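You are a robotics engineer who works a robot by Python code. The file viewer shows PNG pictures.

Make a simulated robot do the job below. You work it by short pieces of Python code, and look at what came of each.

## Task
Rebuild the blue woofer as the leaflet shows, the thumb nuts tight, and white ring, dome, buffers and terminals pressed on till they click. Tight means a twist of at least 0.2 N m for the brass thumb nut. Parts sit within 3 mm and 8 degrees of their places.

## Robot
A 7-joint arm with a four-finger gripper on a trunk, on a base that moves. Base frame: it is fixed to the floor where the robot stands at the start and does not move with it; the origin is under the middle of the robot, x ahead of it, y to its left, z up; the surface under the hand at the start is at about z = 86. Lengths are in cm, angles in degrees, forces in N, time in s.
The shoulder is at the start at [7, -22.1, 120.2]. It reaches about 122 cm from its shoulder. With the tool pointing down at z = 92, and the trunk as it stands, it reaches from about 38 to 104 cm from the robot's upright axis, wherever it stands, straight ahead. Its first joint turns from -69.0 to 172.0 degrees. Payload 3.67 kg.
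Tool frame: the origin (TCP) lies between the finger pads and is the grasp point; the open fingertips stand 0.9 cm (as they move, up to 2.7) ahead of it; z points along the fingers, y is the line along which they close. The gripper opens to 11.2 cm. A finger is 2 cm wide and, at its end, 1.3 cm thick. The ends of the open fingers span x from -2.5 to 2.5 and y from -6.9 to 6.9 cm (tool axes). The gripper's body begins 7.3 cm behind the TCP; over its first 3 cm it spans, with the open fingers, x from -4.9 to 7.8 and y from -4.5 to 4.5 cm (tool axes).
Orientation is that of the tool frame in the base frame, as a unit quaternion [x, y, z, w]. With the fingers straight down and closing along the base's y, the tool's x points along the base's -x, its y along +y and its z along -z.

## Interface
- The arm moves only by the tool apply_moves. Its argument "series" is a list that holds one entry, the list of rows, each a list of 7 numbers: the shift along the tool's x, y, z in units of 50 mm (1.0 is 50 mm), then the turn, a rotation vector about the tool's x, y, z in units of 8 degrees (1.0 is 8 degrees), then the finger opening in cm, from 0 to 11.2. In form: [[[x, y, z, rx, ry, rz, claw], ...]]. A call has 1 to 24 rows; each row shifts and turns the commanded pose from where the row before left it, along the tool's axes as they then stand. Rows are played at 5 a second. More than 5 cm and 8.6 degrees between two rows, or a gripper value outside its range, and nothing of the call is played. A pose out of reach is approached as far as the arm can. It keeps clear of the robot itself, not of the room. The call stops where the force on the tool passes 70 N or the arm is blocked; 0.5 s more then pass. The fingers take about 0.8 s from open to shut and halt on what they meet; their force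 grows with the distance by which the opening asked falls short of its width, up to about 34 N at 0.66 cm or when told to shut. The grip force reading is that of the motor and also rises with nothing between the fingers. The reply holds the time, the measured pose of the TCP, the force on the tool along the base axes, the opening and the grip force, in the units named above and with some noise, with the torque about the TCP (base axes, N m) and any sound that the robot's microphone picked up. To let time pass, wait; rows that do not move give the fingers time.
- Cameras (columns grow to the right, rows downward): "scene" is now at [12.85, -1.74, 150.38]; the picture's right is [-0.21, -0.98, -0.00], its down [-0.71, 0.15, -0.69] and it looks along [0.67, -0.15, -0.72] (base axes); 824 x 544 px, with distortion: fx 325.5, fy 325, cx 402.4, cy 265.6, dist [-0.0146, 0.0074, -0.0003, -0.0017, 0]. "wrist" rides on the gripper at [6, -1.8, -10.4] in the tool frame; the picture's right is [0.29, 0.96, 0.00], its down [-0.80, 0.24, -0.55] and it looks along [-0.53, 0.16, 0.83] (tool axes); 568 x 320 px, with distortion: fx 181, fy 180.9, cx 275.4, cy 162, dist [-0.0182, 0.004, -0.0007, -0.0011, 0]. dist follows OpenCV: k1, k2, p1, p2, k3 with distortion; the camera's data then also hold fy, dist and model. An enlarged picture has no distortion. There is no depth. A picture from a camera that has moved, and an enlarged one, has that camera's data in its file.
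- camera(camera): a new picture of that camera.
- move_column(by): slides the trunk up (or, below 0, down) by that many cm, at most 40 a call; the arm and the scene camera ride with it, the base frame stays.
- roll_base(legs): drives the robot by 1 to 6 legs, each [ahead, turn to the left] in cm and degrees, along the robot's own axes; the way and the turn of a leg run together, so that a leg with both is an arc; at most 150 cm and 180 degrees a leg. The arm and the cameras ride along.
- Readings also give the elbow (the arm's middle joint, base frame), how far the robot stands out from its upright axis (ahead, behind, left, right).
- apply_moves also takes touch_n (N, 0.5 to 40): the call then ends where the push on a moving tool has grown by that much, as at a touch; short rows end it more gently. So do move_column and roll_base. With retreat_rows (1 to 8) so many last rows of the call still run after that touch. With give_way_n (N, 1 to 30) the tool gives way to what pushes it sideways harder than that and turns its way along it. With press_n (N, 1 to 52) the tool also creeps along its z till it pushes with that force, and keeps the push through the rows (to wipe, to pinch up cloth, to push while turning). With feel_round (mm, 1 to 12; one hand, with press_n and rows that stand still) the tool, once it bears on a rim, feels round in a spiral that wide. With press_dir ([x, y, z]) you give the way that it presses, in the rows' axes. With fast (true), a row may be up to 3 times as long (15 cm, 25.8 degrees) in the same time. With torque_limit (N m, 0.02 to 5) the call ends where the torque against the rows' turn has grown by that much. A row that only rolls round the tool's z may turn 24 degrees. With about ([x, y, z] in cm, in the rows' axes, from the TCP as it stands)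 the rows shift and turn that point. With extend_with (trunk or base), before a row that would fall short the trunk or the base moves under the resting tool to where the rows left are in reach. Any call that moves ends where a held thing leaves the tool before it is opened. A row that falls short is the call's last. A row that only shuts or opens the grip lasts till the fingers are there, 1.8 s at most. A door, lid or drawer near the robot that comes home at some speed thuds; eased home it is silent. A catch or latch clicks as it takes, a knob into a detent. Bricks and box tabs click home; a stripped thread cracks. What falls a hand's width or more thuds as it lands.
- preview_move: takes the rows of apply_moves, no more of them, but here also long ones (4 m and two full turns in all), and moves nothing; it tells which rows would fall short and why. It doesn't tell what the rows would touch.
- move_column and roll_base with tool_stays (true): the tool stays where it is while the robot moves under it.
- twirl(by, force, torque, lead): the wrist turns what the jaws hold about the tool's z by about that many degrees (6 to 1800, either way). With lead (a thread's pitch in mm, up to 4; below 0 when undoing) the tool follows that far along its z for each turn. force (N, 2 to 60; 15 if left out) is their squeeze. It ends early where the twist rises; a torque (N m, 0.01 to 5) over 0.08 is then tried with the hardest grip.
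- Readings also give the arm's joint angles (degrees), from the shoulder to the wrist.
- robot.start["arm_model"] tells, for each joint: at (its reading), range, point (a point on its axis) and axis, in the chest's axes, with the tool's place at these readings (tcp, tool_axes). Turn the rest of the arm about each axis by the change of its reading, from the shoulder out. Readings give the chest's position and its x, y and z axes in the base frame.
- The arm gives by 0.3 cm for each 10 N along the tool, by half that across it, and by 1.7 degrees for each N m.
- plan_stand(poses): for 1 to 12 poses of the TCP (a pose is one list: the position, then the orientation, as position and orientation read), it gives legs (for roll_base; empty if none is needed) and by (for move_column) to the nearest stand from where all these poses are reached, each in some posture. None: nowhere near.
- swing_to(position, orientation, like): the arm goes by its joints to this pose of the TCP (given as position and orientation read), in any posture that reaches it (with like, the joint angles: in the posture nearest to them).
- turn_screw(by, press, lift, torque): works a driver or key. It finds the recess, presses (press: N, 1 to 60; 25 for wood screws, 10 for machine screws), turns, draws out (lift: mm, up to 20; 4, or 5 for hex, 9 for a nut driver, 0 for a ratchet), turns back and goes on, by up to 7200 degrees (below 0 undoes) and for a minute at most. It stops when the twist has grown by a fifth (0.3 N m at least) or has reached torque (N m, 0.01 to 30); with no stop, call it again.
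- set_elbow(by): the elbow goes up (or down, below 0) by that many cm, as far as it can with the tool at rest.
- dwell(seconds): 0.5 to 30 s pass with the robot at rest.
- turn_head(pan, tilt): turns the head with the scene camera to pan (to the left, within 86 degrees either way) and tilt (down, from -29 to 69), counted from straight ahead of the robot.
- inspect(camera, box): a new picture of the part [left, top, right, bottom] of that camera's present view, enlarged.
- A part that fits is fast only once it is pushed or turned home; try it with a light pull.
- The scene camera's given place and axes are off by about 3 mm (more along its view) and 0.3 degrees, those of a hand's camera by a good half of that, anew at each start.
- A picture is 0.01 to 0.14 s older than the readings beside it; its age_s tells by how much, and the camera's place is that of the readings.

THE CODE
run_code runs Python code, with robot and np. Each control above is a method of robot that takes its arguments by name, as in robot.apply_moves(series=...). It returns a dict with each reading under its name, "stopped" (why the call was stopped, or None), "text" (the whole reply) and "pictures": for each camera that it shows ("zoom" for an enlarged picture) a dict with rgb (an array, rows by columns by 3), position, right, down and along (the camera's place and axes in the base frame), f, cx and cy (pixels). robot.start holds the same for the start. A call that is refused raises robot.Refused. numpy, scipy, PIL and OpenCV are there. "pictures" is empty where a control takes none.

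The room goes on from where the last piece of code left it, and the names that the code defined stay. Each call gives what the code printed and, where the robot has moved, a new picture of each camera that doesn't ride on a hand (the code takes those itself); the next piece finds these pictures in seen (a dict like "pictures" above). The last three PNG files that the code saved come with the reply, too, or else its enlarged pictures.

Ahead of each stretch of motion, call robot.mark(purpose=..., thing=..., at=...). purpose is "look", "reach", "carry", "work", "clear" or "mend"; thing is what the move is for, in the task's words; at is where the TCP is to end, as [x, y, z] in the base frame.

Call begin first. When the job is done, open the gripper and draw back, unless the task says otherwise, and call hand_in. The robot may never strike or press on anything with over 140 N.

Request:
begin()

```text
The code runs in /workdir/runs/start0.
t: 0.0
position: [58.13, -6.91, 119.88]
orientation: [-0.001, 1.0, 0.0, 0.0]
wrist_force: [-0.3, 0.2, -0.3]
torque: [-0.01, 0.02, 0.01]
grip_width: 11.19
grasp_force: 0.0
joint angles: [166.6, 2.3, 20.3, 118.3, -8.9, -50.2, 25.0]
elbow: [22.21, -22.87, 170.46]
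trunk travel left (down, up): [-65.0, 19.0]
robot x, y, heading: [-0.08, 0.21, -0.1]
stands out: [65.0, 28.0, 30.0, 30.8]
chest position: [0.09, 0.07, 120.18]
chest axes: [[1.0, 0.0, -0.0001], [0.0, 1.0, 0.0002], [0.0001, -0.0002, 1.0]]
head pan, tilt: [-12.3, 46.5]
at 0 s; pictures: scene
```

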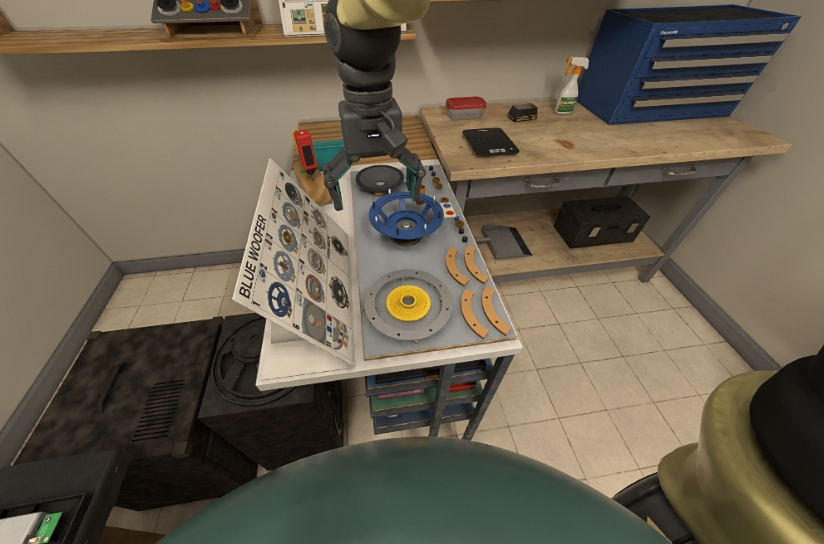

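```python
from PIL import Image
import json
def save(p,name):
    Image.fromarray(np.asarray(p['rgb']).astype(np.uint8)).save(name)
print(robot.start.keys())
print({k:v for k,v in robot.start['pictures']['scene'].items() if k!='rgb'})
r=robot.inspect(camera='scene',box=[225,150,365,375]); z=r['pictures']['zoom']; save(z,'a.png'); print(z['rgb'].shape,{k:v for k,v in z.items() if k!='rgb'})
r=robot.inspect(camera='scene',box=[345,155,485,265]); save(r['pictures']['zoom'],'b.png')
r=robot.inspect(camera='scene',box=[355,240,525,365]); save(r['pictures']['zoom'],'c.png')
print(r['text'])
print(robot.start['arm_model'])
```

```text
dict_keys(['stopped', 'text', 't', 'position', 'orientation', 'wrist_force', 'torque', 'grip_width', 'grasp_force', 'joint angles', 'elbow', 'trunk travel left (down, up)', 'robot x, y, heading', 'stands out', 'chest position', 'chest axes', 'head pan, tilt', 'pictures', 'arm_model'])
{'position': array([ 12.85,  -1.74, 150.38]), 'right': array([-2.134e-01, -9.770e-01, -2.000e-04]), 'down': array([-0.7083,  0.1549, -0.6887]), 'along': array([ 0.6729, -0.1469, -0.725 ]), 'f': 325.5, 'cx': 402.4, 'cy': 265.6, 'fy': 325.0, 'dist': array([-0.0146,  0.0074, -0.0003, -0.0017,  0.    ]), 'model': 'radial', 'age_s': 0.045}
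(543, 824, 3) {'position': array([ 12.85,  -1.74, 150.38]), 'right': array([-2.134e-01, -9.770e-01, -2.000e-04]), 'down': array([-0.7083,  0.1549, -0.6887]), 'along': array([ 0.6729, -0.1469, -0.725 ]), 'f': 781.9, 'cx': 670.2, 'cy': 278.8, 'age_s': 0.045}
4.32 times; it has an f, cx and cy of its own
{'at': [166.57, 2.32, 20.29, 118.26, -8.86, -50.17, 25.0], 'range': [[-66.0, 170.0], [-23.0, 147.0], [-147.0, 147.0], [2.0, 144.0], [-164.0, 164.0], [-115.0, 115.0], [-172.0, 172.0]], 'point': [[6.98, -13.59, 0.01], [6.98, -22.12, 0.01], [10.6, -22.75, 15.18], [22.4, -22.94, 49.81], [35.43, -17.49, 42.75], [58.16, -6.91, 21.86], [58.17, -6.92, 16.36]], 'axis': [[0.0, -1.0, 0.0002], [0.9727, -0.0001, -0.2322], [0.232, -0.0402, 0.9719], [-0.3285, 0.9372, 0.1172], [0.6965, 0.3242, -0.6401], [0.4229, -0.9062, 0.0012], [0.001, -0.0009, -1.0]], 'slides': [False, False, False, False, False, False, False], 'tcp': [58.18, -6.93, -0.29], 'tool_axes': [[-1.0, -0.0003, -0.001], [-0.0003, 1.0, -0.0009], [0.001, -0.0009, -1.0]]}
at 0 s; pictures: a.png, b.png, c.png
```

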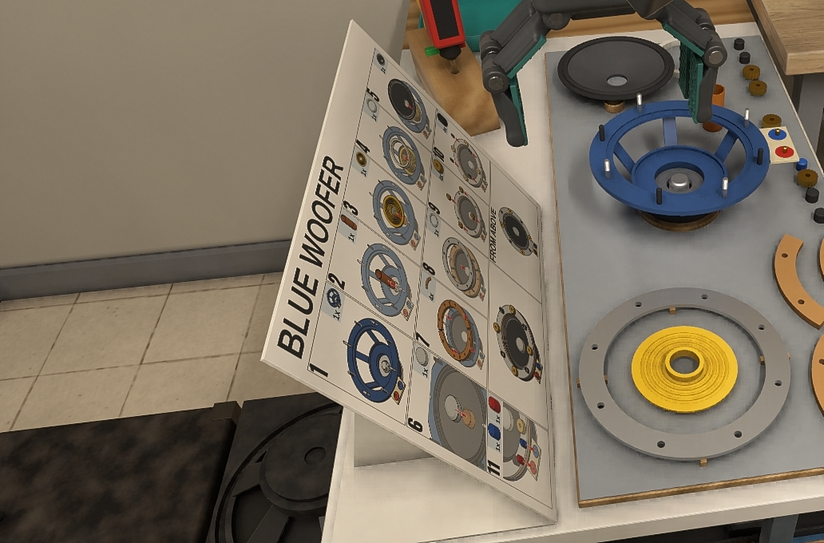

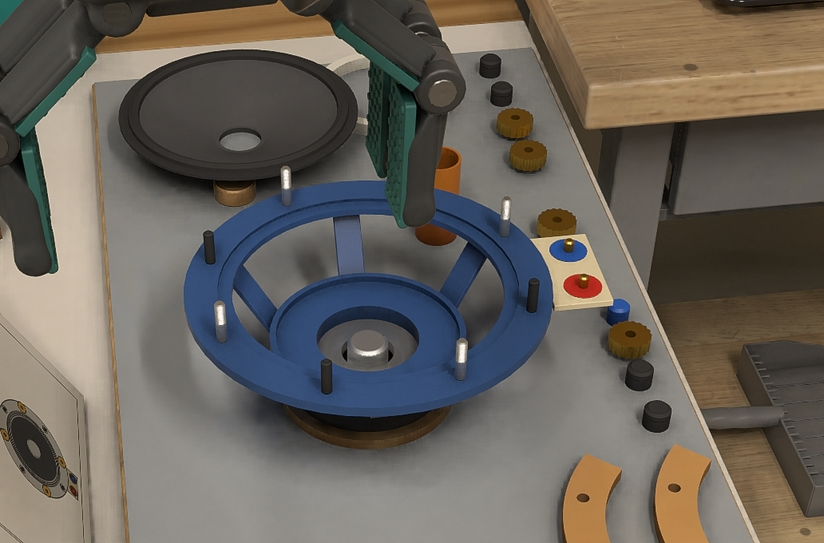

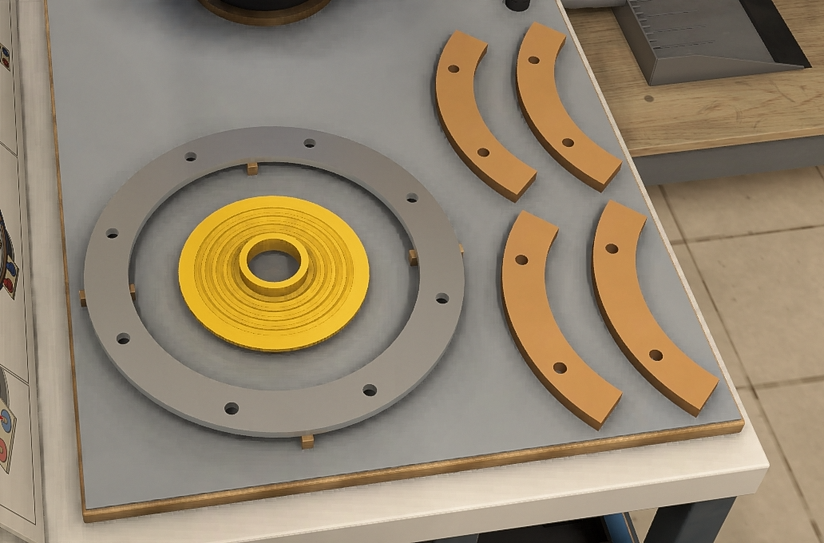

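```python
import cv2
from scipy.spatial.transform import Rotation as Rot
def ray(p,u,v):
    fx=p['f']; fy=p.get('fy',fx)
    if 'dist' in p:
        K=np.array([[fx,0,p['cx']],[0,fy,p['cy']],[0,0,1.]])
        x,y=cv2.undistortPoints(np.array([[[u,v]]],float),K,np.array(p['dist'],float))[0,0]
    else:
        x=(u-p['cx'])/fx; y=(v-p['cy'])/fy
    d=x*np.array(p['right'])+y*np.array(p['down'])+np.array(p['along'])
    return d/np.linalg.norm(d)
def hit(p,u,v,z):
    d=ray(p,u,v); o=np.array(p['position']); return o+d*(z-o[2])/d[2]
def proj(p,P):
    P=np.asarray(P,float); q=P-np.array(p['position'])
    c=np.stack([q@np.array(p['right']),q@np.array(p['down']),q@np.array(p['along'])],-1)
    x=c[...,0]/c[...,2]; y=c[...,1]/c[...,2]
    if 'dist' in p:
        k1,k2,p1,p2,k3=p['dist']; r2=x*x+y*y; s=1+k1*r2+k2*r2*r2+k3*r2**3
        x,y=x*s+2*p1*x*y+p2*(r2+2*x*x), y*s+p1*(r2+2*y*y)+2*p2*x*y
    return np.stack([p['f']*x+p['cx'],p.get('fy',p['f'])*y+p['cy']],-1)
def zoom(cam,box):
    return robot.inspect(camera=cam,box=[int(round(b)) for b in box])['pictures']['zoom']
r=robot.camera(camera='wrist'); w0=r['pictures']['wrist']; save(w0,'a.png'); print({k:v for k,v in w0.items() if k!='rgb'})
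S0=robot.start['pictures']['scene']
# mosaic at 6x
def mosaic(cam,base,box,scale=6):
    tiles=[]
    W=base['rgb'].shape[1]/scale; H=base['rgb'].shape[0]/scale
    xs=np.linspace(box[0],max(box[0],box[2]-W),int(np.ceil((box[2]-box[0])/(W*0.85))))
    ys=np.linspace(box[1],max(box[1],box[3]-H),int(np.ceil((box[3]-box[1])/(H*0.85))))
    for x in xs:
        for y in ys:
            tiles.append(zoom(cam,[x,y,x+W,y+H]))
    return tiles
def sample(tiles,P):
    out=np.zeros(P.shape[:-1]+(3,),np.float32); wt=np.zeros(P.shape[:-1],np.float32)
    for t in tiles:
        uv=proj(t,P).astype(np.float32); h,w=t['rgb'].shape[:2]
        m=np.clip(np.minimum(np.minimum(uv[...,0],w-1-uv[...,0]),np.minimum(uv[...,1],h-1-uv[...,1])),0,20)
        out+=cv2.remap(np.asarray(t['rgb']).astype(np.float32),uv[...,0],uv[...,1],cv2.INTER_CUBIC)*m[...,None]; wt+=m
    return np.clip(out/np.maximum(wt,1e-6)[...,None],0,255).astype(np.uint8)
LT=mosaic('scene',S0,[225,150,365,375])
zl=zoom('scene',[225,150,365,375])
c_bl=hit(zl,555,524,86.); c_br=hit(zl,541,203,86.)
print(c_bl,c_br)
# top corners
d=(c_br-c_bl); L=np.linalg.norm(d); d/=L
best=None
for z in np.arange(90,125,0.1):
    a=hit(zl,262,359,z); b=hit(zl,352,20,z)
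    e=abs(np.linalg.norm(a-b)-L)
    if best is None or e<best[0]: best=(e,z,a,b)
print(best)
a,b=best[2],best[3]
Hh=np.linalg.norm(a-c_bl); print(L,Hh)
s=36
U,V=np.meshgrid(np.linspace(0,1,int(L*s)),np.linspace(0,1,int(Hh*s)))
P=(a[None,None]*(1-U[...,None])+b*U[...,None])*(1-V[...,None])+(c_bl*(1-U[...,None])+c_br*U[...,None])*V[...,None]
leaf=sample(LT,P); Image.fromarray(leaf).save('b.png'); print(leaf.shape)
```

```text
{'position': array([ 52.3 ,  -8.77, 130.38]), 'right': array([-0.2877,  0.9577, -0.0017]), 'down': array([0.7977, 0.2406, 0.5529]), 'along': array([ 0.53  ,  0.1577, -0.8332]), 'f': 181.0, 'cx': 275.4, 'cy': 162.0, 'fy': 180.9, 'dist': array([-0.0182,  0.004 , -0.0007, -0.0011,  0.    ]), 'model': 'radial', 'age_s': 0.037}
[45.8439304   1.38139486 86.        ] [88.83291779 -1.78680185 86.        ]
(np.float64(0.0073766597988011995), np.float64(111.49999999999878), array([ 47.6306135 ,  16.78483023, 111.5       ]), array([ 90.62959417,  13.86211358, 111.5       ]))
43.10557397305783 29.844732496635874
(1074, 1551, 3)
at 0 s; pictures: a.png, b.png
```

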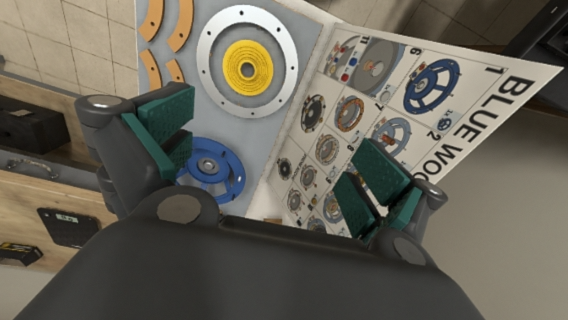

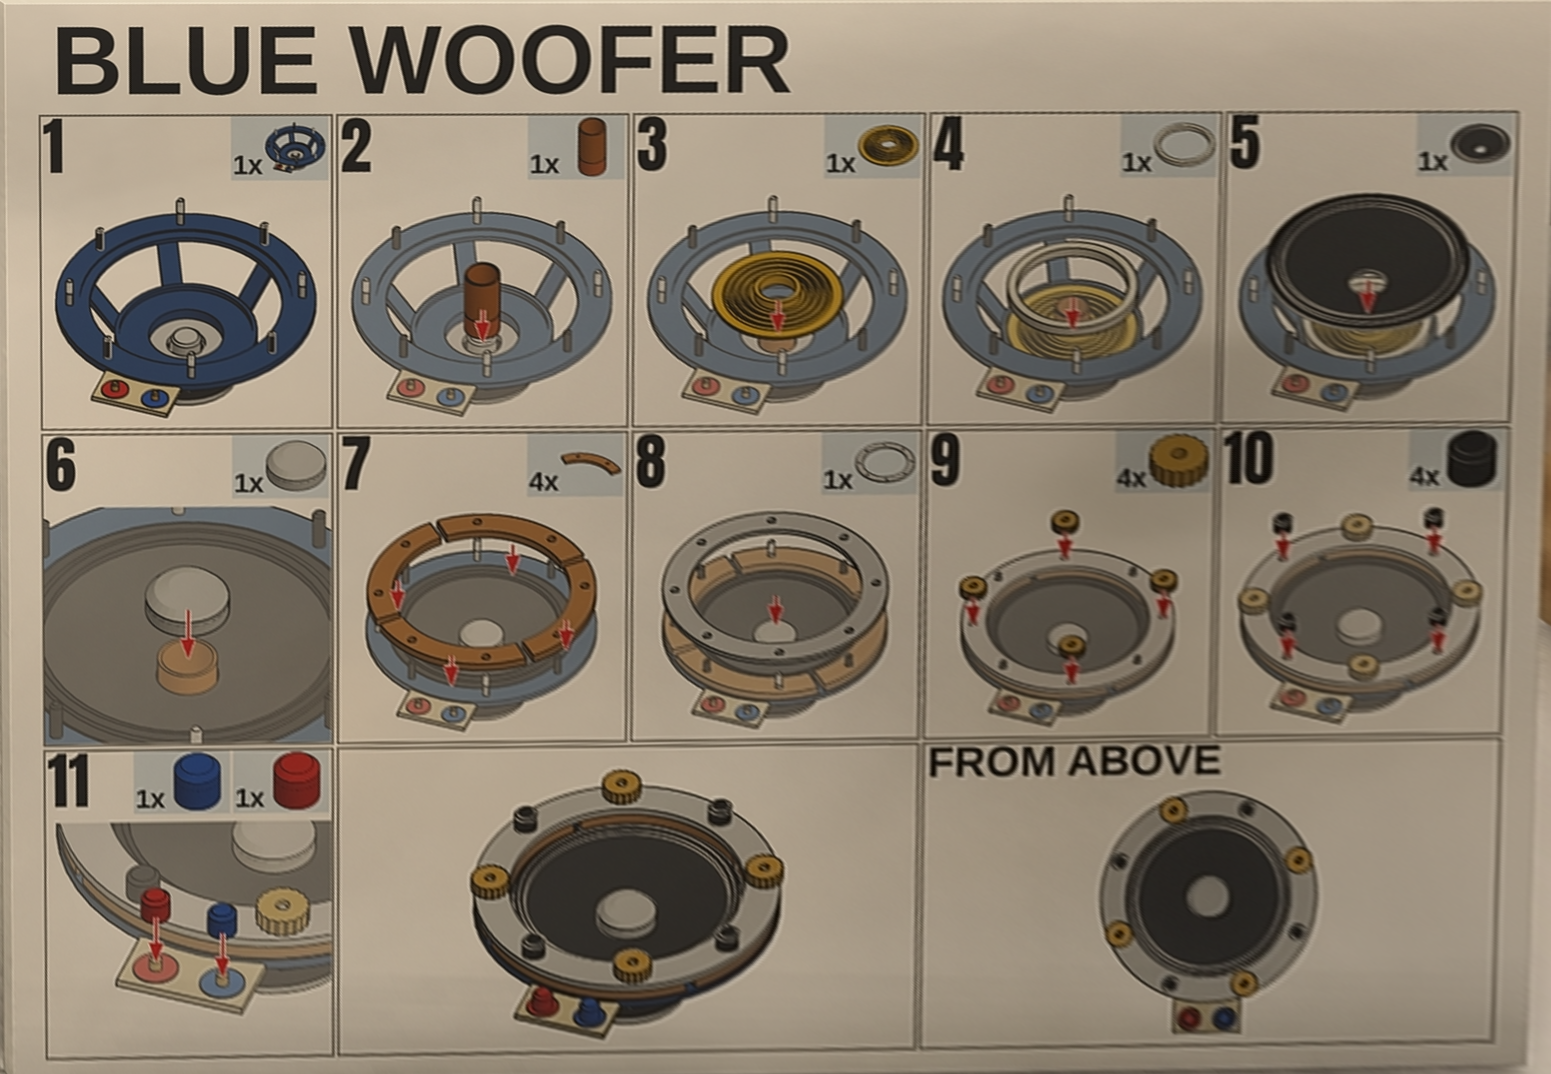

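```python
def leafcrop(u0,v0,u1,v1,sc=3):
    hh,ww=leaf.shape[:2]
    U,V=np.meshgrid(np.linspace(u0/ww,u1/ww,int((u1-u0)*sc)),np.linspace(v0/hh,v1/hh,int((v1-v0)*sc)))
    P=(a[None,None]*(1-U[...,None])+b*U[...,None])*(1-V[...,None])+(c_bl*(1-U[...,None])+c_br*U[...,None])*V[...,None]
    return sample(LT,P)
Image.fromarray(leafcrop(335,110,1230,430,1.8)).save('a.png')
Image.fromarray(leafcrop(35,430,930,745,1.8)).save('b.png')
Image.fromarray(leafcrop(335,740,1400,1060,1.6)).save('c.png')
```

```text
at 0 s; pictures: a.png, b.png, c.png
```

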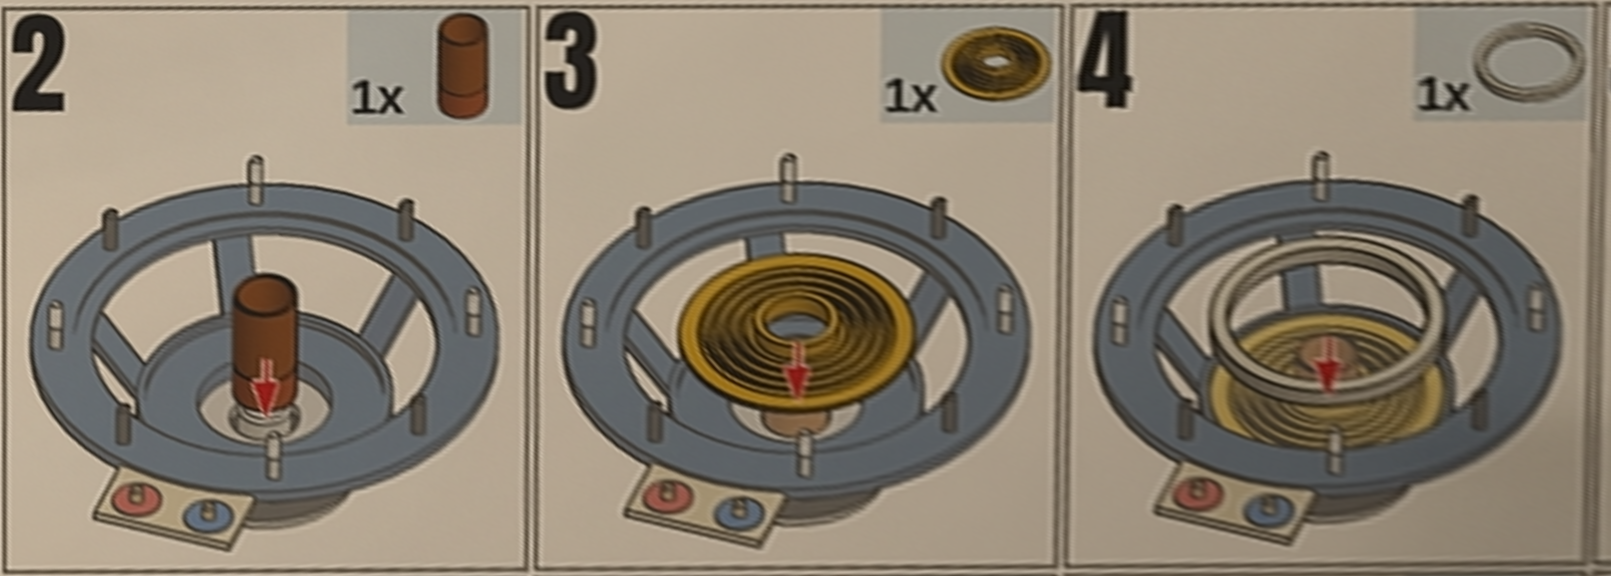

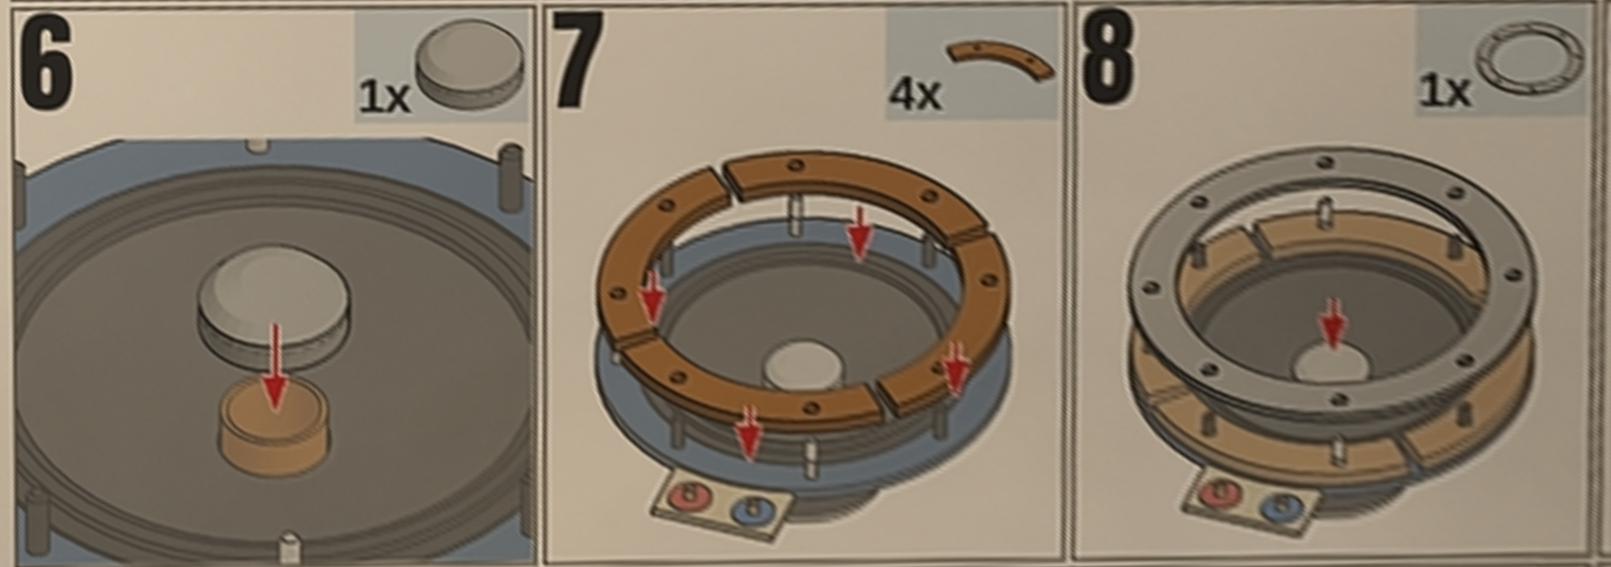

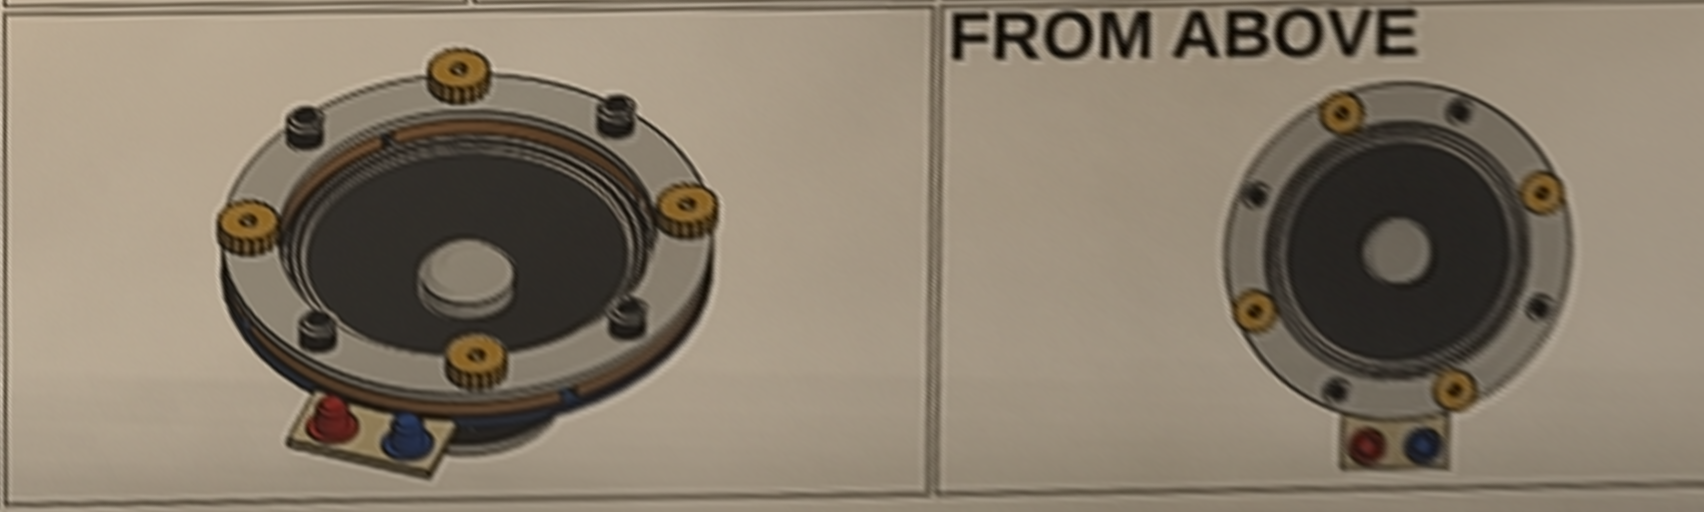

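```python
z1=zoom('scene',[385,155,475,215]); save(z1,'a.png')
z2=zoom('scene',[400,195,490,255]); save(z2,'b.png')
z3=zoom('wrist',[130,0,330,230]); save(z3,'c.png')
print(z1['f'],z2['f'])
```

```text
2929.3 2933.3
at 0 s; pictures: a.png, b.png, c.png
```

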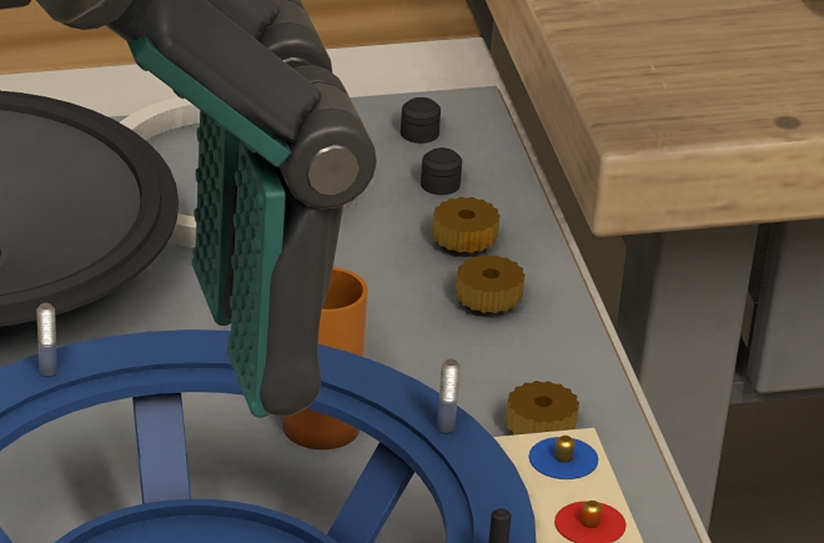

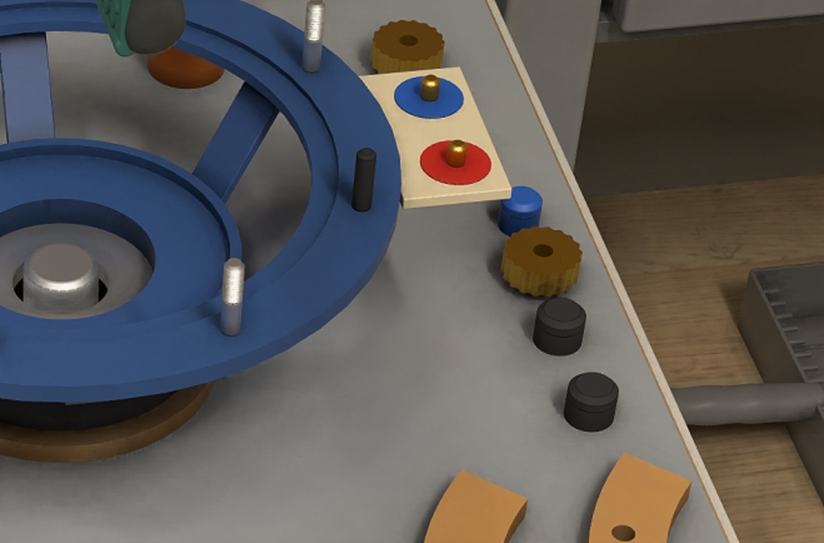

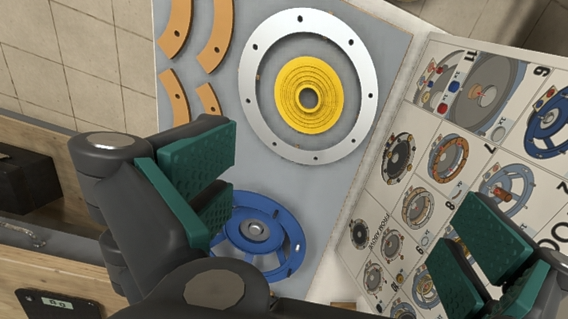

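```python
ST=mosaic('scene',S0,[345,150,530,370])
WT=mosaic('wrist',w0,[130,0,330,230])
print(len(ST),len(WT))
def ortho(tiles,x0,x1,y0,y1,z,s=20,grid=True):
    # rows: x decreasing downward; cols: y decreasing rightwards
    X,Y=np.meshgrid(np.arange(x1,x0,-1/s),np.arange(y1,y0,-1/s),indexing='ij')
    P=np.stack([X,Y,np.full_like(X,z)],-1)
    im=sample(tiles,P).copy()
    if grid:
        st=5 if (x1-x0)>20 else (2 if (x1-x0)>8 else 1)
        for x in np.arange(np.ceil(x0/st)*st,x1,st):
            r=int(round((x1-x)*s)); cv2.line(im,(0,r),(12,r),(255,0,0),1); cv2.putText(im,'%g'%x,(14,r+4),0,0.45,(255,0,0),1)
            for y in np.arange(np.ceil(y0/st)*st,y1,st):
                c=int(round((y1-y)*s)); cv2.drawMarker(im,(c,r),(0,255,0),cv2.MARKER_CROSS,5,1)
        for y in np.arange(np.ceil(y0/st)*st,y1,st):
            c=int(round((y1-y)*s)); cv2.line(im,(c,0),(c,12),(255,0,0),1); cv2.putText(im,'%g'%y,(c-10,26),0,0.45,(255,0,0),1)
    return im
A=ortho(ST,42,110,-36,2,86.5,18); B=ortho(WT,42,110,-36,2,86.5,18)
Image.fromarray(np.hstack([A,B])).save('a.png')
```

```text
6 18
at 0 s; pictures: a.png
```

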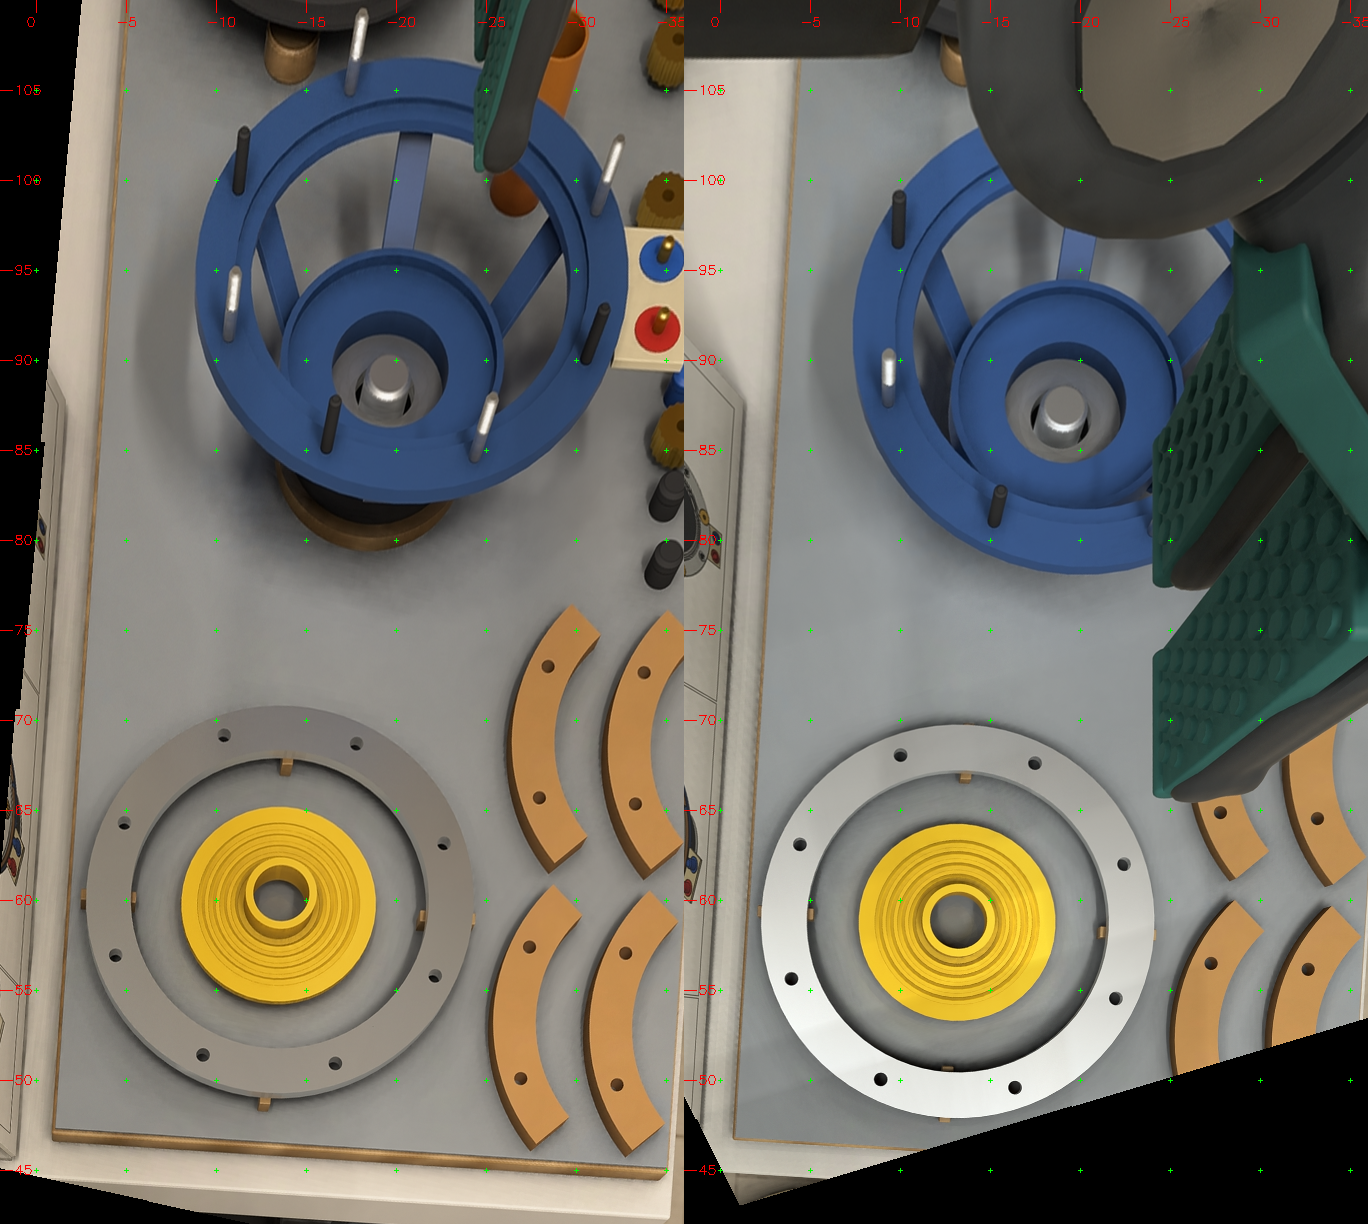

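```python
def tri(rays):
    M=np.zeros((3,3)); v=np.zeros(3)
    for o,d in rays:
        d=np.array(d,float); d/=np.linalg.norm(d); Q=np.eye(3)-np.outer(d,d); M+=Q; v+=Q@np.array(o)
    X=np.linalg.solve(M,v)
    res=[np.linalg.norm(np.cross(X-np.array(o),np.array(d)/np.linalg.norm(d))) for o,d in rays]
    return X,np.round(res,3)
np.set_printoptions(precision=3,suppress=True,linewidth=160)
def op(c,r,off=0): return np.array([110-r/18,2-(c-off)/18,86.5])
os_=S0['position']; ow=w0['position']
pairs={'h1':((224,735),(900,755)),'h2':((356,743),(1035,763)),'h3':((444,843),(1124,864)),'h4':((435,976),(1116,998)),'h5':((335,1063),(1015,1087)),'h6':((203,1054),(880,1079)),'h7':((115,955),(791,978)),'h8':((124,823),(800,844)),
'g1':((529,947),(1211,963)),'g2':((626,953),(1308,969)),'g3':((539,798),(1220,812)),'g4':((635,804),(1317,818)),
'spider top':((281,893),(958,919)),'spider disc':((278,904),(957,922)),'pole':((389,374),(1063,406)),'trayedge':((52,1129),(734,1139)),
'pin near top':((335,400),(1001,490)),'pin near base':((327,449),(995,522)),'stud top':((235,271),(889,353)),'stud base':((229,337),(888,402)),'pin2 top':((244,131),(899,196)),'pin2 base':((239,190),(898,242))}
for k,(pa,pb) in pairs.items():
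    print(k,*tri([(os_,op(*pa)-os_),(ow,op(*pb,684)-ow)]))
A=ortho(ST,76,135,-45,0,86.7,20)
Image.fromarray(A).save('a.png')
```

```text
h1 [ 67.236 -10.04   88.719] [0.105 0.105]
h2 [ 66.87  -17.163  88.613] [0.082 0.082]
h3 [ 61.557 -21.91   88.521] [0.091 0.091]
h4 [ 54.454 -21.476  88.454] [0.063 0.063]
h5 [ 49.731 -16.086  88.534] [0.05 0.05]
h6 [50.153 -8.953 88.656] [0.071 0.071]
h7 [55.487 -4.241 88.64 ] [0.062 0.062]
h8 [62.559 -4.721 88.666] [0.065 0.065]
g1 [ 56.367 -26.742  87.938] [0.065 0.065]
g2 [ 56.055 -32.005  87.894] [0.086 0.086]
g3 [ 64.515 -27.292  87.851] [0.091 0.091]
g4 [ 64.209 -32.533  87.815] [0.086 0.086]
spider top [ 58.559 -13.062  88.969] [0.09 0.09]
spider disc [ 58.514 -13.061  88.228] [0.067 0.067]
pole [ 83.855 -18.181  90.981] [0.173 0.173]
trayedge [46.83  -0.914 87.322] [0.014 0.014]
pin near top [ 75.473 -14.07   97.   ] [0.097 0.097]
pin near base [ 75.377 -14.118  95.074] [0.113 0.113]
stud top [80.614 -9.328 97.701] [0.106 0.106]
stud base [80.438 -9.348 95.391] [0.138 0.138]
pin2 top [87.165 -9.749 97.624] [0.117 0.117]
pin2 base [87.427 -9.804 95.451] [0.161 0.161]
at 0 s; pictures: a.png
```

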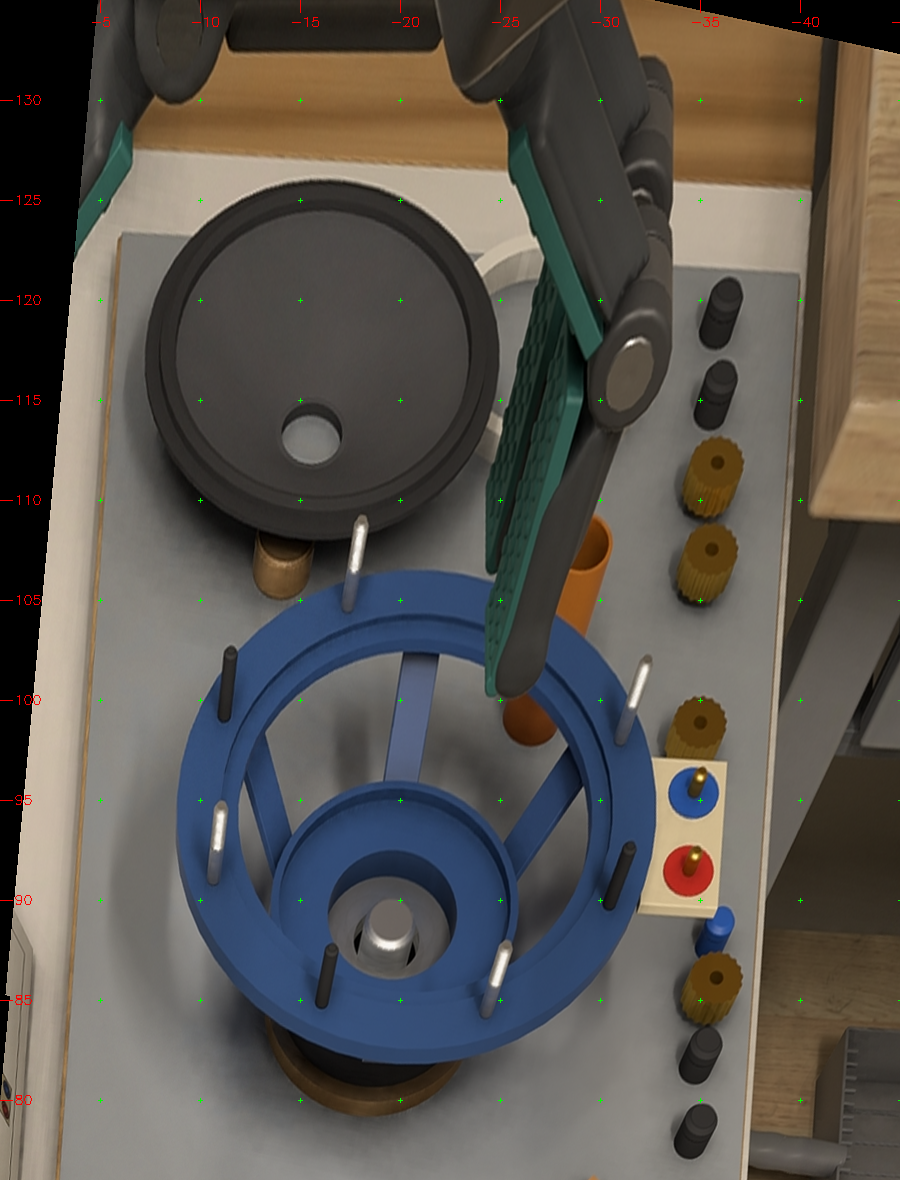

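```python
def ortho2(tiles,x0,x1,y0,y1,z,s,st):
    im=ortho(tiles,x0,x1,y0,y1,z,s,grid=False)
    for x in np.arange(np.ceil(x0/st)*st,x1,st):
        r=int(round((x1-x)*s)); cv2.putText(im,'%g'%x,(2,r+4),0,0.45,(255,0,0),1)
        for y in np.arange(np.ceil(y0/st)*st,y1,st):
            c=int(round((y1-y)*s)); cv2.drawMarker(im,(c,r),(0,255,0),cv2.MARKER_CROSS,5,1)
    for y in np.arange(np.ceil(y0/st)*st,y1,st):
        c=int(round((y1-y)*s)); cv2.putText(im,'%g'%y,(c-10,14),0,0.45,(255,0,0),1)
    return im
Image.fromarray(ortho2([S0],-20,220,-260,60,0,4,20)).save('a.png')
zb=zoom('scene',[400,80,824,460]); save(zb,'b.png')
for nm,uv,z in [('tab near right',(521,347),86),('tab far right',(439,161),86),('tab near left',(257,385),86)]: print(nm,hit(S0,*uv,z))
for uv in [(640,281),(466,438),(430,440)]: print(hit(S0,*uv,0))
for z in (88,92,96): print(z,hit(S0,451,170,z),hit(S0,791,146,z))
P=[[118,-36,90,0,1,0,0],[52,-27,90,0,1,0,0],[83,-18,92,0,1,0,0]]
print(robot.plan_stand(poses=P)['text'])
```

```text
tab near right [ 42.708 -35.114  86.   ]
tab far right [125.122 -41.045  86.   ]
tab near left [46.224 21.103 86.   ]
[ 108.387 -172.222    0.   ]
[ 47.713 -37.081   0.   ]
[ 50.276 -21.919   0.   ]
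88 [114.366 -42.228  88.   ] [ 102.825 -185.325   88.   ]
92 [107.857 -39.632  92.   ] [  97.056 -173.553   92.   ]
96 [101.347 -37.036  96.   ] [  91.286 -161.781   96.   ]
legs: [[0.0, -56.3], [81.12, 0.0], [0.0, 71.3]]
by: 10.0
at 0 s; pictures: scene, a.png, b.png
```

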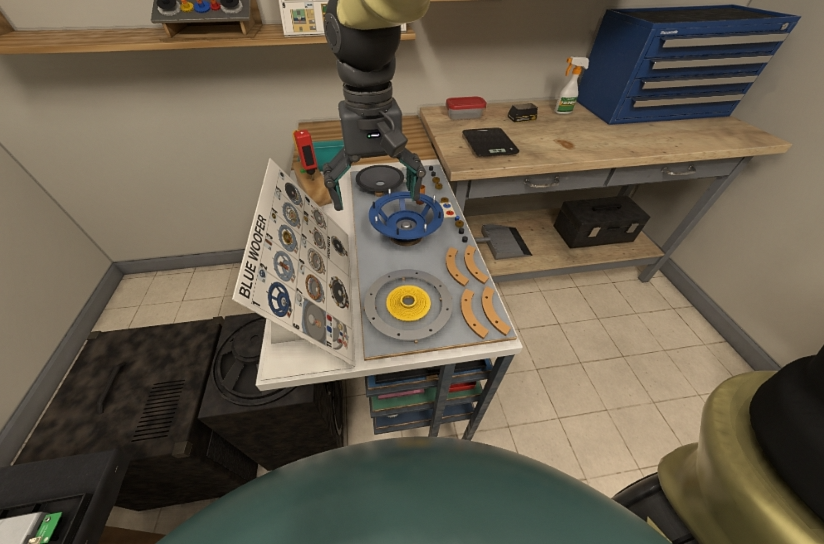

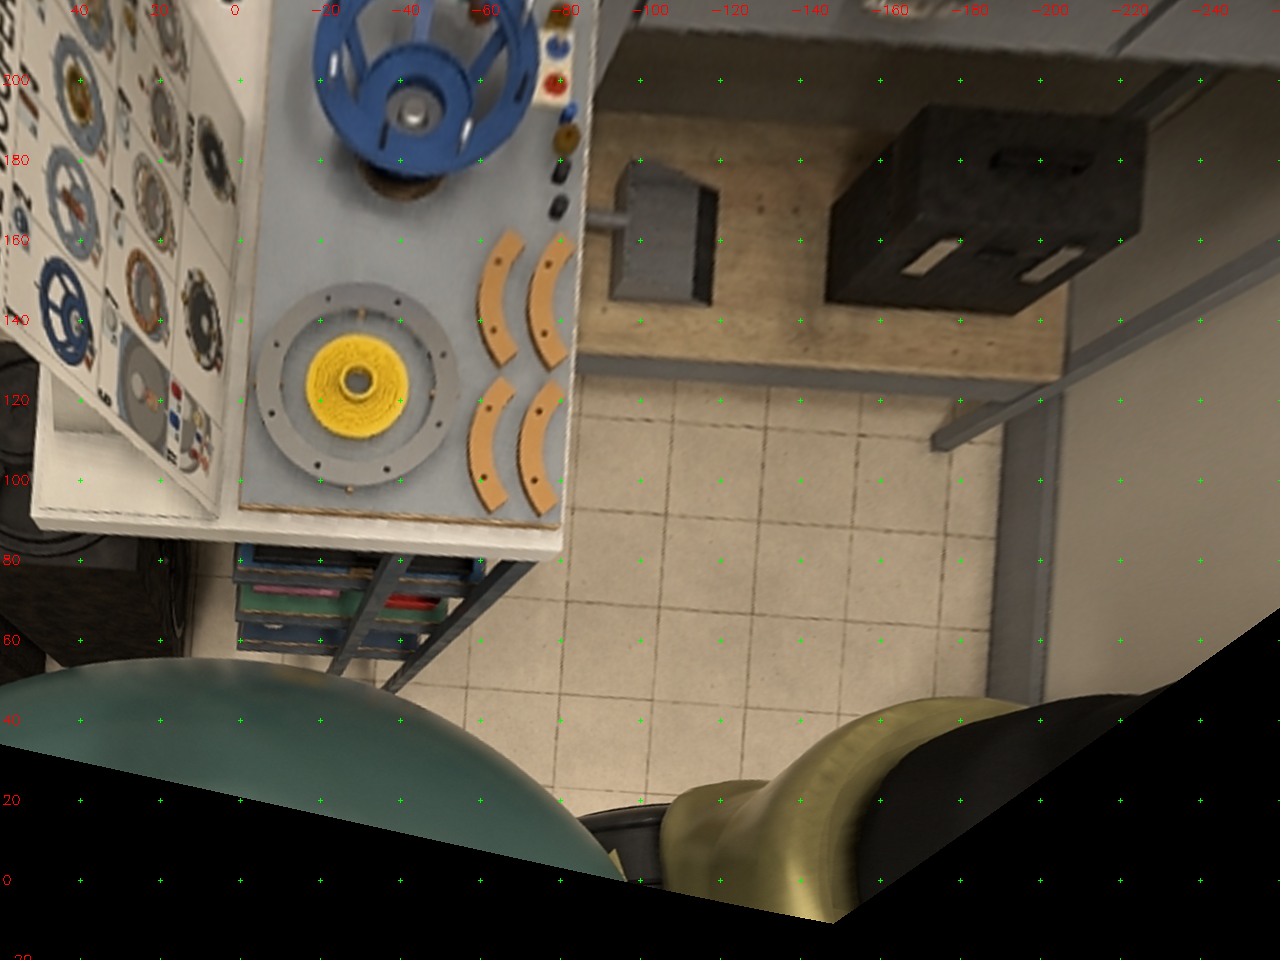

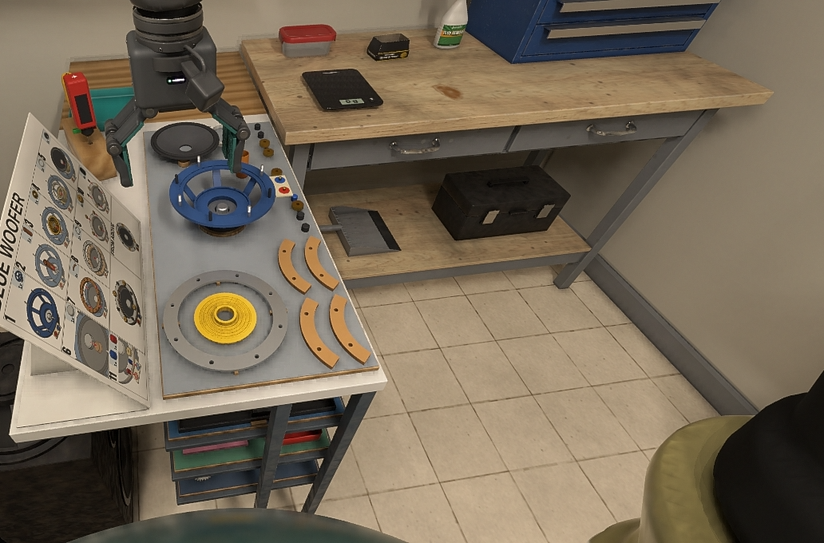

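```python
for z in (0,40,60,80,100,120): print(z,hit(S0,130,455,z),hit(S0,95,540,z))
print('chest',hit(S0,602,123,91),hit(S0,750,112,91),'bottle',hit(S0,566,114,91),'speaker',hit(S0,345,445,0))
AM=robot.start['arm_model']
AT=np.array(AM['at']); RNG=np.array(AM['range']); PT=np.array(AM['point']); AX=np.array(AM['axis'])
def fk(q):
    R=np.eye(3); t=np.zeros(3); el=None
    for i in range(7):
        if i==3: el=R@PT[3]+t
        Ri=Rot.from_rotvec(AX[i]/np.linalg.norm(AX[i])*np.radians(q[i]-AT[i])).as_matrix()
        t=t+R@(PT[i]-Ri@PT[i]); R=R@Ri
    return R@np.array(AM['tcp'])+t, R@np.array(AM['tool_axes']).T, el
from scipy.optimize import least_squares
def Rdown(az):
    # az: azimuth (deg) of the tool's x axis in the base frame, fingers straight down
    c,s=np.cos(np.radians(az)),np.sin(np.radians(az))
    x=np.array([c,s,0.]); z=np.array([0,0,-1.]); return np.stack([x,np.cross(z,x),z],1)
def ik(p,R,q0,w=0.01):
    def f(q):
        pp,RR,_=fk(q); return np.r_[pp-p,30*Rot.from_matrix(RR@R.T).as_rotvec(),w*(q-q0)*np.array([1,1,1,1,1,1,0.1])]
    s=least_squares(f,np.clip(q0,RNG[:,0]+1e-3,RNG[:,1]-1e-3),bounds=(RNG[:,0],RNG[:,1]))
    return s.x,np.linalg.norm(s.fun[:6])
def test(bx,by,h,cz=120.2):
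    Rb=Rot.from_euler('z',h,degrees=True).as_matrix()
    for nm,p in dict(wo=(84,-18,96),woH=(84,-18,112),g=(51,-32,90),g2=(68,-32,90),ring=(58,-4,91),cone=(110,-15,93),buf=(117,-36,90),b2=(78,-34,90),nut=(90,-34,90)).items():
        pl=Rb.T@(np.array(p)-[bx,by,cz]); q,e=ik(pl,Rb.T@Rdown(-94),AT,0.002)
        print(nm,q.round(0),round(e,2),fk(q)[2].round(0))
for c in [(62,-78,86),(60,-82,75),(55,-80,65)]:
    print(c); test(*c)
```

```text
0 [ 71.095 100.028   0.   ] [ 44.456 102.422   0.   ]
40 [55.602 72.958 40.   ] [36.049 74.716 40.   ]
60 [47.856 59.423 60.   ] [31.846 60.863 60.   ]
80 [40.11  45.889 80.   ] [27.642 47.009 80.   ]
100 [ 32.363  32.354 100.   ] [ 23.439  33.156 100.   ]
120 [ 24.617  18.819 120.   ] [ 19.235  19.303 120.   ]
chest [ 133.379 -117.507   91.   ] [ 129.528 -192.66    91.   ] bottle [ 145.462 -107.383   91.   ] speaker [56.062 13.389  0.   ]
(62, -78, 86)
wo [145.   2.   7. 122. -14. -23.  17.] 0.0 [ 40. -23.  41.]
woH [160.   5.   9. 120. -12. -42.  16.] 0.0 [ 28. -26.  48.]
g [146. -23.  37. 124. -19. -16.  61.] 0.0 [36.  0. 37.]
g2 [145. -14.  22. 136. -10.  -7.  36.] 0.0 [38. -8. 39.]
ring [130. -15.  21.  94. -11. -36.  34.] 0.0 [47. -7. 30.]
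cone [141.  19. -11. 110. -16. -28.  -6.] 0.0 [ 41. -40.  36.]
buf [149.  24. -30. 129. -12. -12. -26.] 0.0 [ 34. -45.  38.]
b2 [144.  -8.  11. 142. -10.  -2.  23.] 0.0 [ 40. -14.  40.]
nut [144.   3.  -3. 142. -10.  -2.   6.] 0.0 [ 41. -25.  40.]
(60, -82, 75)
wo [140.  -4.  15. 111. -12. -30.  14.] 0.0 [ 43. -17.  38.]
woH [153.  -1.  17. 108. -10. -46.  12.] 0.0 [ 34. -20.  45.]
g [141. -23.  43. 116. -32. -24.  65.] 0.0 [39.  1. 35.]
g2 [144. -18.  27. 126. -11. -14.  32.] 0.0 [39. -5. 38.]
ring [126. -23.  25.  80. -11. -44.  29.] 0.0 [47. -0. 25.]
cone [133.  11.   1.  98. -15. -36.  -7.] 0.0 [ 47. -32.  32.]
buf [141.  18. -14. 119. -15. -19. -20.] 0.0 [ 40. -39.  36.]
b2 [143. -11.  18. 131. -11. -10.  21.] 0.0 [ 40. -11.  39.]
nut [142.  -2.   6. 131. -12. -11.   7.] 0.0 [ 42. -20.  38.]
(55, -80, 65)
wo [139.  -8.  19. 107. -12. -32.   8.] 0.0 [ 43. -13.  37.]
woH [151.  -4.  22. 105.  -9. -47.   6.] 0.0 [ 35. -17.  44.]
g [140. -23.  49. 117. -42. -26.  68.] 0.0 [39.  1. 34.]
g2 [144. -20.  30. 125. -11. -15.  26.] 0.0 [38. -3. 37.]
ring [124. -23.  35.  79. -24. -46.  34.] 0.0 [48.  0. 24.]
cone [129.   6.   6.  91. -14. -39. -11.] 0.0 [ 49. -27.  30.]
buf [137.  15.  -7. 113. -15. -24. -22.] 0.0 [ 44. -36.  34.]
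b2 [143. -13.  21. 129. -12. -12.  15.] 0.0 [40. -9. 38.]
nut [141.  -5.  10. 127. -13. -14.   2.] 0.0 [ 43. -17.  38.]
at 0 s; pictures: none, as the robot has not moved
```

```python
robot.mark(purpose='reach',thing='blue woofer parts (drive to the long side of the table)',at=[67,-25,120])
r=robot.roll_base(legs=[[0,-85]]); print(r['text'])
```

```text
t: 4.1
position: [-0.39, -58.59, 119.81]
orientation: [0.665, 0.747, 0.0, -0.001]
wrist_force: [-0.5, 0.7, -0.5]
torque: [0.01, 0.0, 0.01]
grip_width: 11.19
grasp_force: 0.0
joint angles: [166.6, 2.3, 20.3, 118.3, -8.9, -50.1, 25.0]
elbow: [-20.19, -25.0, 169.91]
trunk travel left (down, up): [-65.0, 19.0]
robot x, y, heading: [-0.13, 0.03, -83.6]
stands out: [65.0, 28.0, 30.0, 30.8]
chest position: [0.08, 0.08, 120.18]
chest axes: [[0.1122, -0.9937, -0.0002], [0.9937, 0.1122, 0.0], [0.0001, -0.0001, 1.0]]
head pan, tilt: [-12.3, 46.5]
at 4 s; pictures: scene
```

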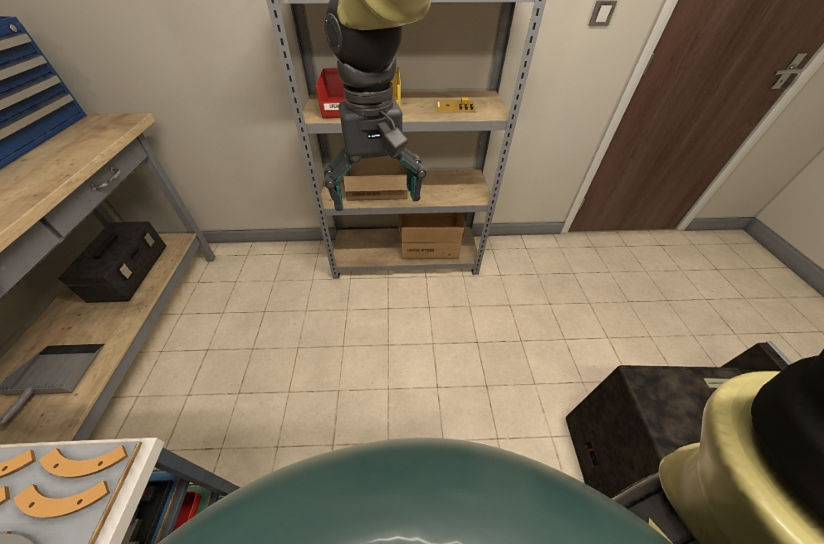

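```python
S1=seen['scene']
for nm,uv,z in [('shelf l',(335,278),0),('shelf r',(477,275),0),('bench leg',(211,260),0),('bench corner',(152,113),91),('tab corner',(160,438),86),('box',(567,417),0),('box',(590,490),0),('boxtop',(622,366),45)]: print(nm,hit(S1,*uv,z))
def sim(legs,x,y,h):
    out=[]
    for a_,t_ in legs:
        n=60
        for i in range(n):
            h+=t_/n/2; x+=a_/n*np.cos(np.radians(h)); y+=a_/n*np.sin(np.radians(h)); h+=t_/n/2
            out.append((x,y,h))
    return np.array(out)
def report(legs,st=(0,0,-83.6)):
    o=sim(legs,*st); print('end',o[-1])
    c,s=np.cos(np.radians(o[:,2])),np.sin(np.radians(o[:,2]))
    dx,dy=42.7-o[:,0],-35.1-o[:,1]
    lx,ly=c*dx+s*dy,-s*dx+c*dy
    print('corner dist',np.hypot(dx,dy).min(),'box dist',np.hypot(np.maximum(abs(lx)-30,0),np.maximum(abs(ly)-30,0)).min())
    hx,hy=o[:,0]+65*c+7*s,o[:,1]+65*s-7*c
    print('hand max x',hx.max(),'min y',hy.min(), 'base min y',o[:,1].min(),'max x',o[:,0].max())
report([[48,0],[66,83.6],[16,88]])
report([[53,0],[64,83.6],[15,88]])
```

```text
shelf l [  27.396 -148.826    0.   ]
shelf r [ -60.178 -142.289    0.   ]
bench leg [ 108.06 -172.74    0.  ]
bench corner [  97.791 -176.62    91.   ]
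tab corner [ 41.71  -35.182  86.   ]
box [-78.185 -55.173   0.   ]
box [-74.986 -28.239   0.   ]
boxtop [-81.577 -56.753  45.   ]
end [ 60.715 -77.839  88.   ]
corner dist 38.5230036547027 box dist 7.2327064406006984
hand max x 117.59529411814422 min y -126.04453027799771 base min y -87.8932295481043 max x 60.71458036122218
end [ 59.259 -82.218  88.   ]
corner dist 38.52148490471403 box dist 8.521330627715429
hand max x 116.62557823705386 min y -130.31385485138284 base min y -91.6441185551681 max x 59.25901187482568
at 4 s; pictures: none, as the robot has not moved
```

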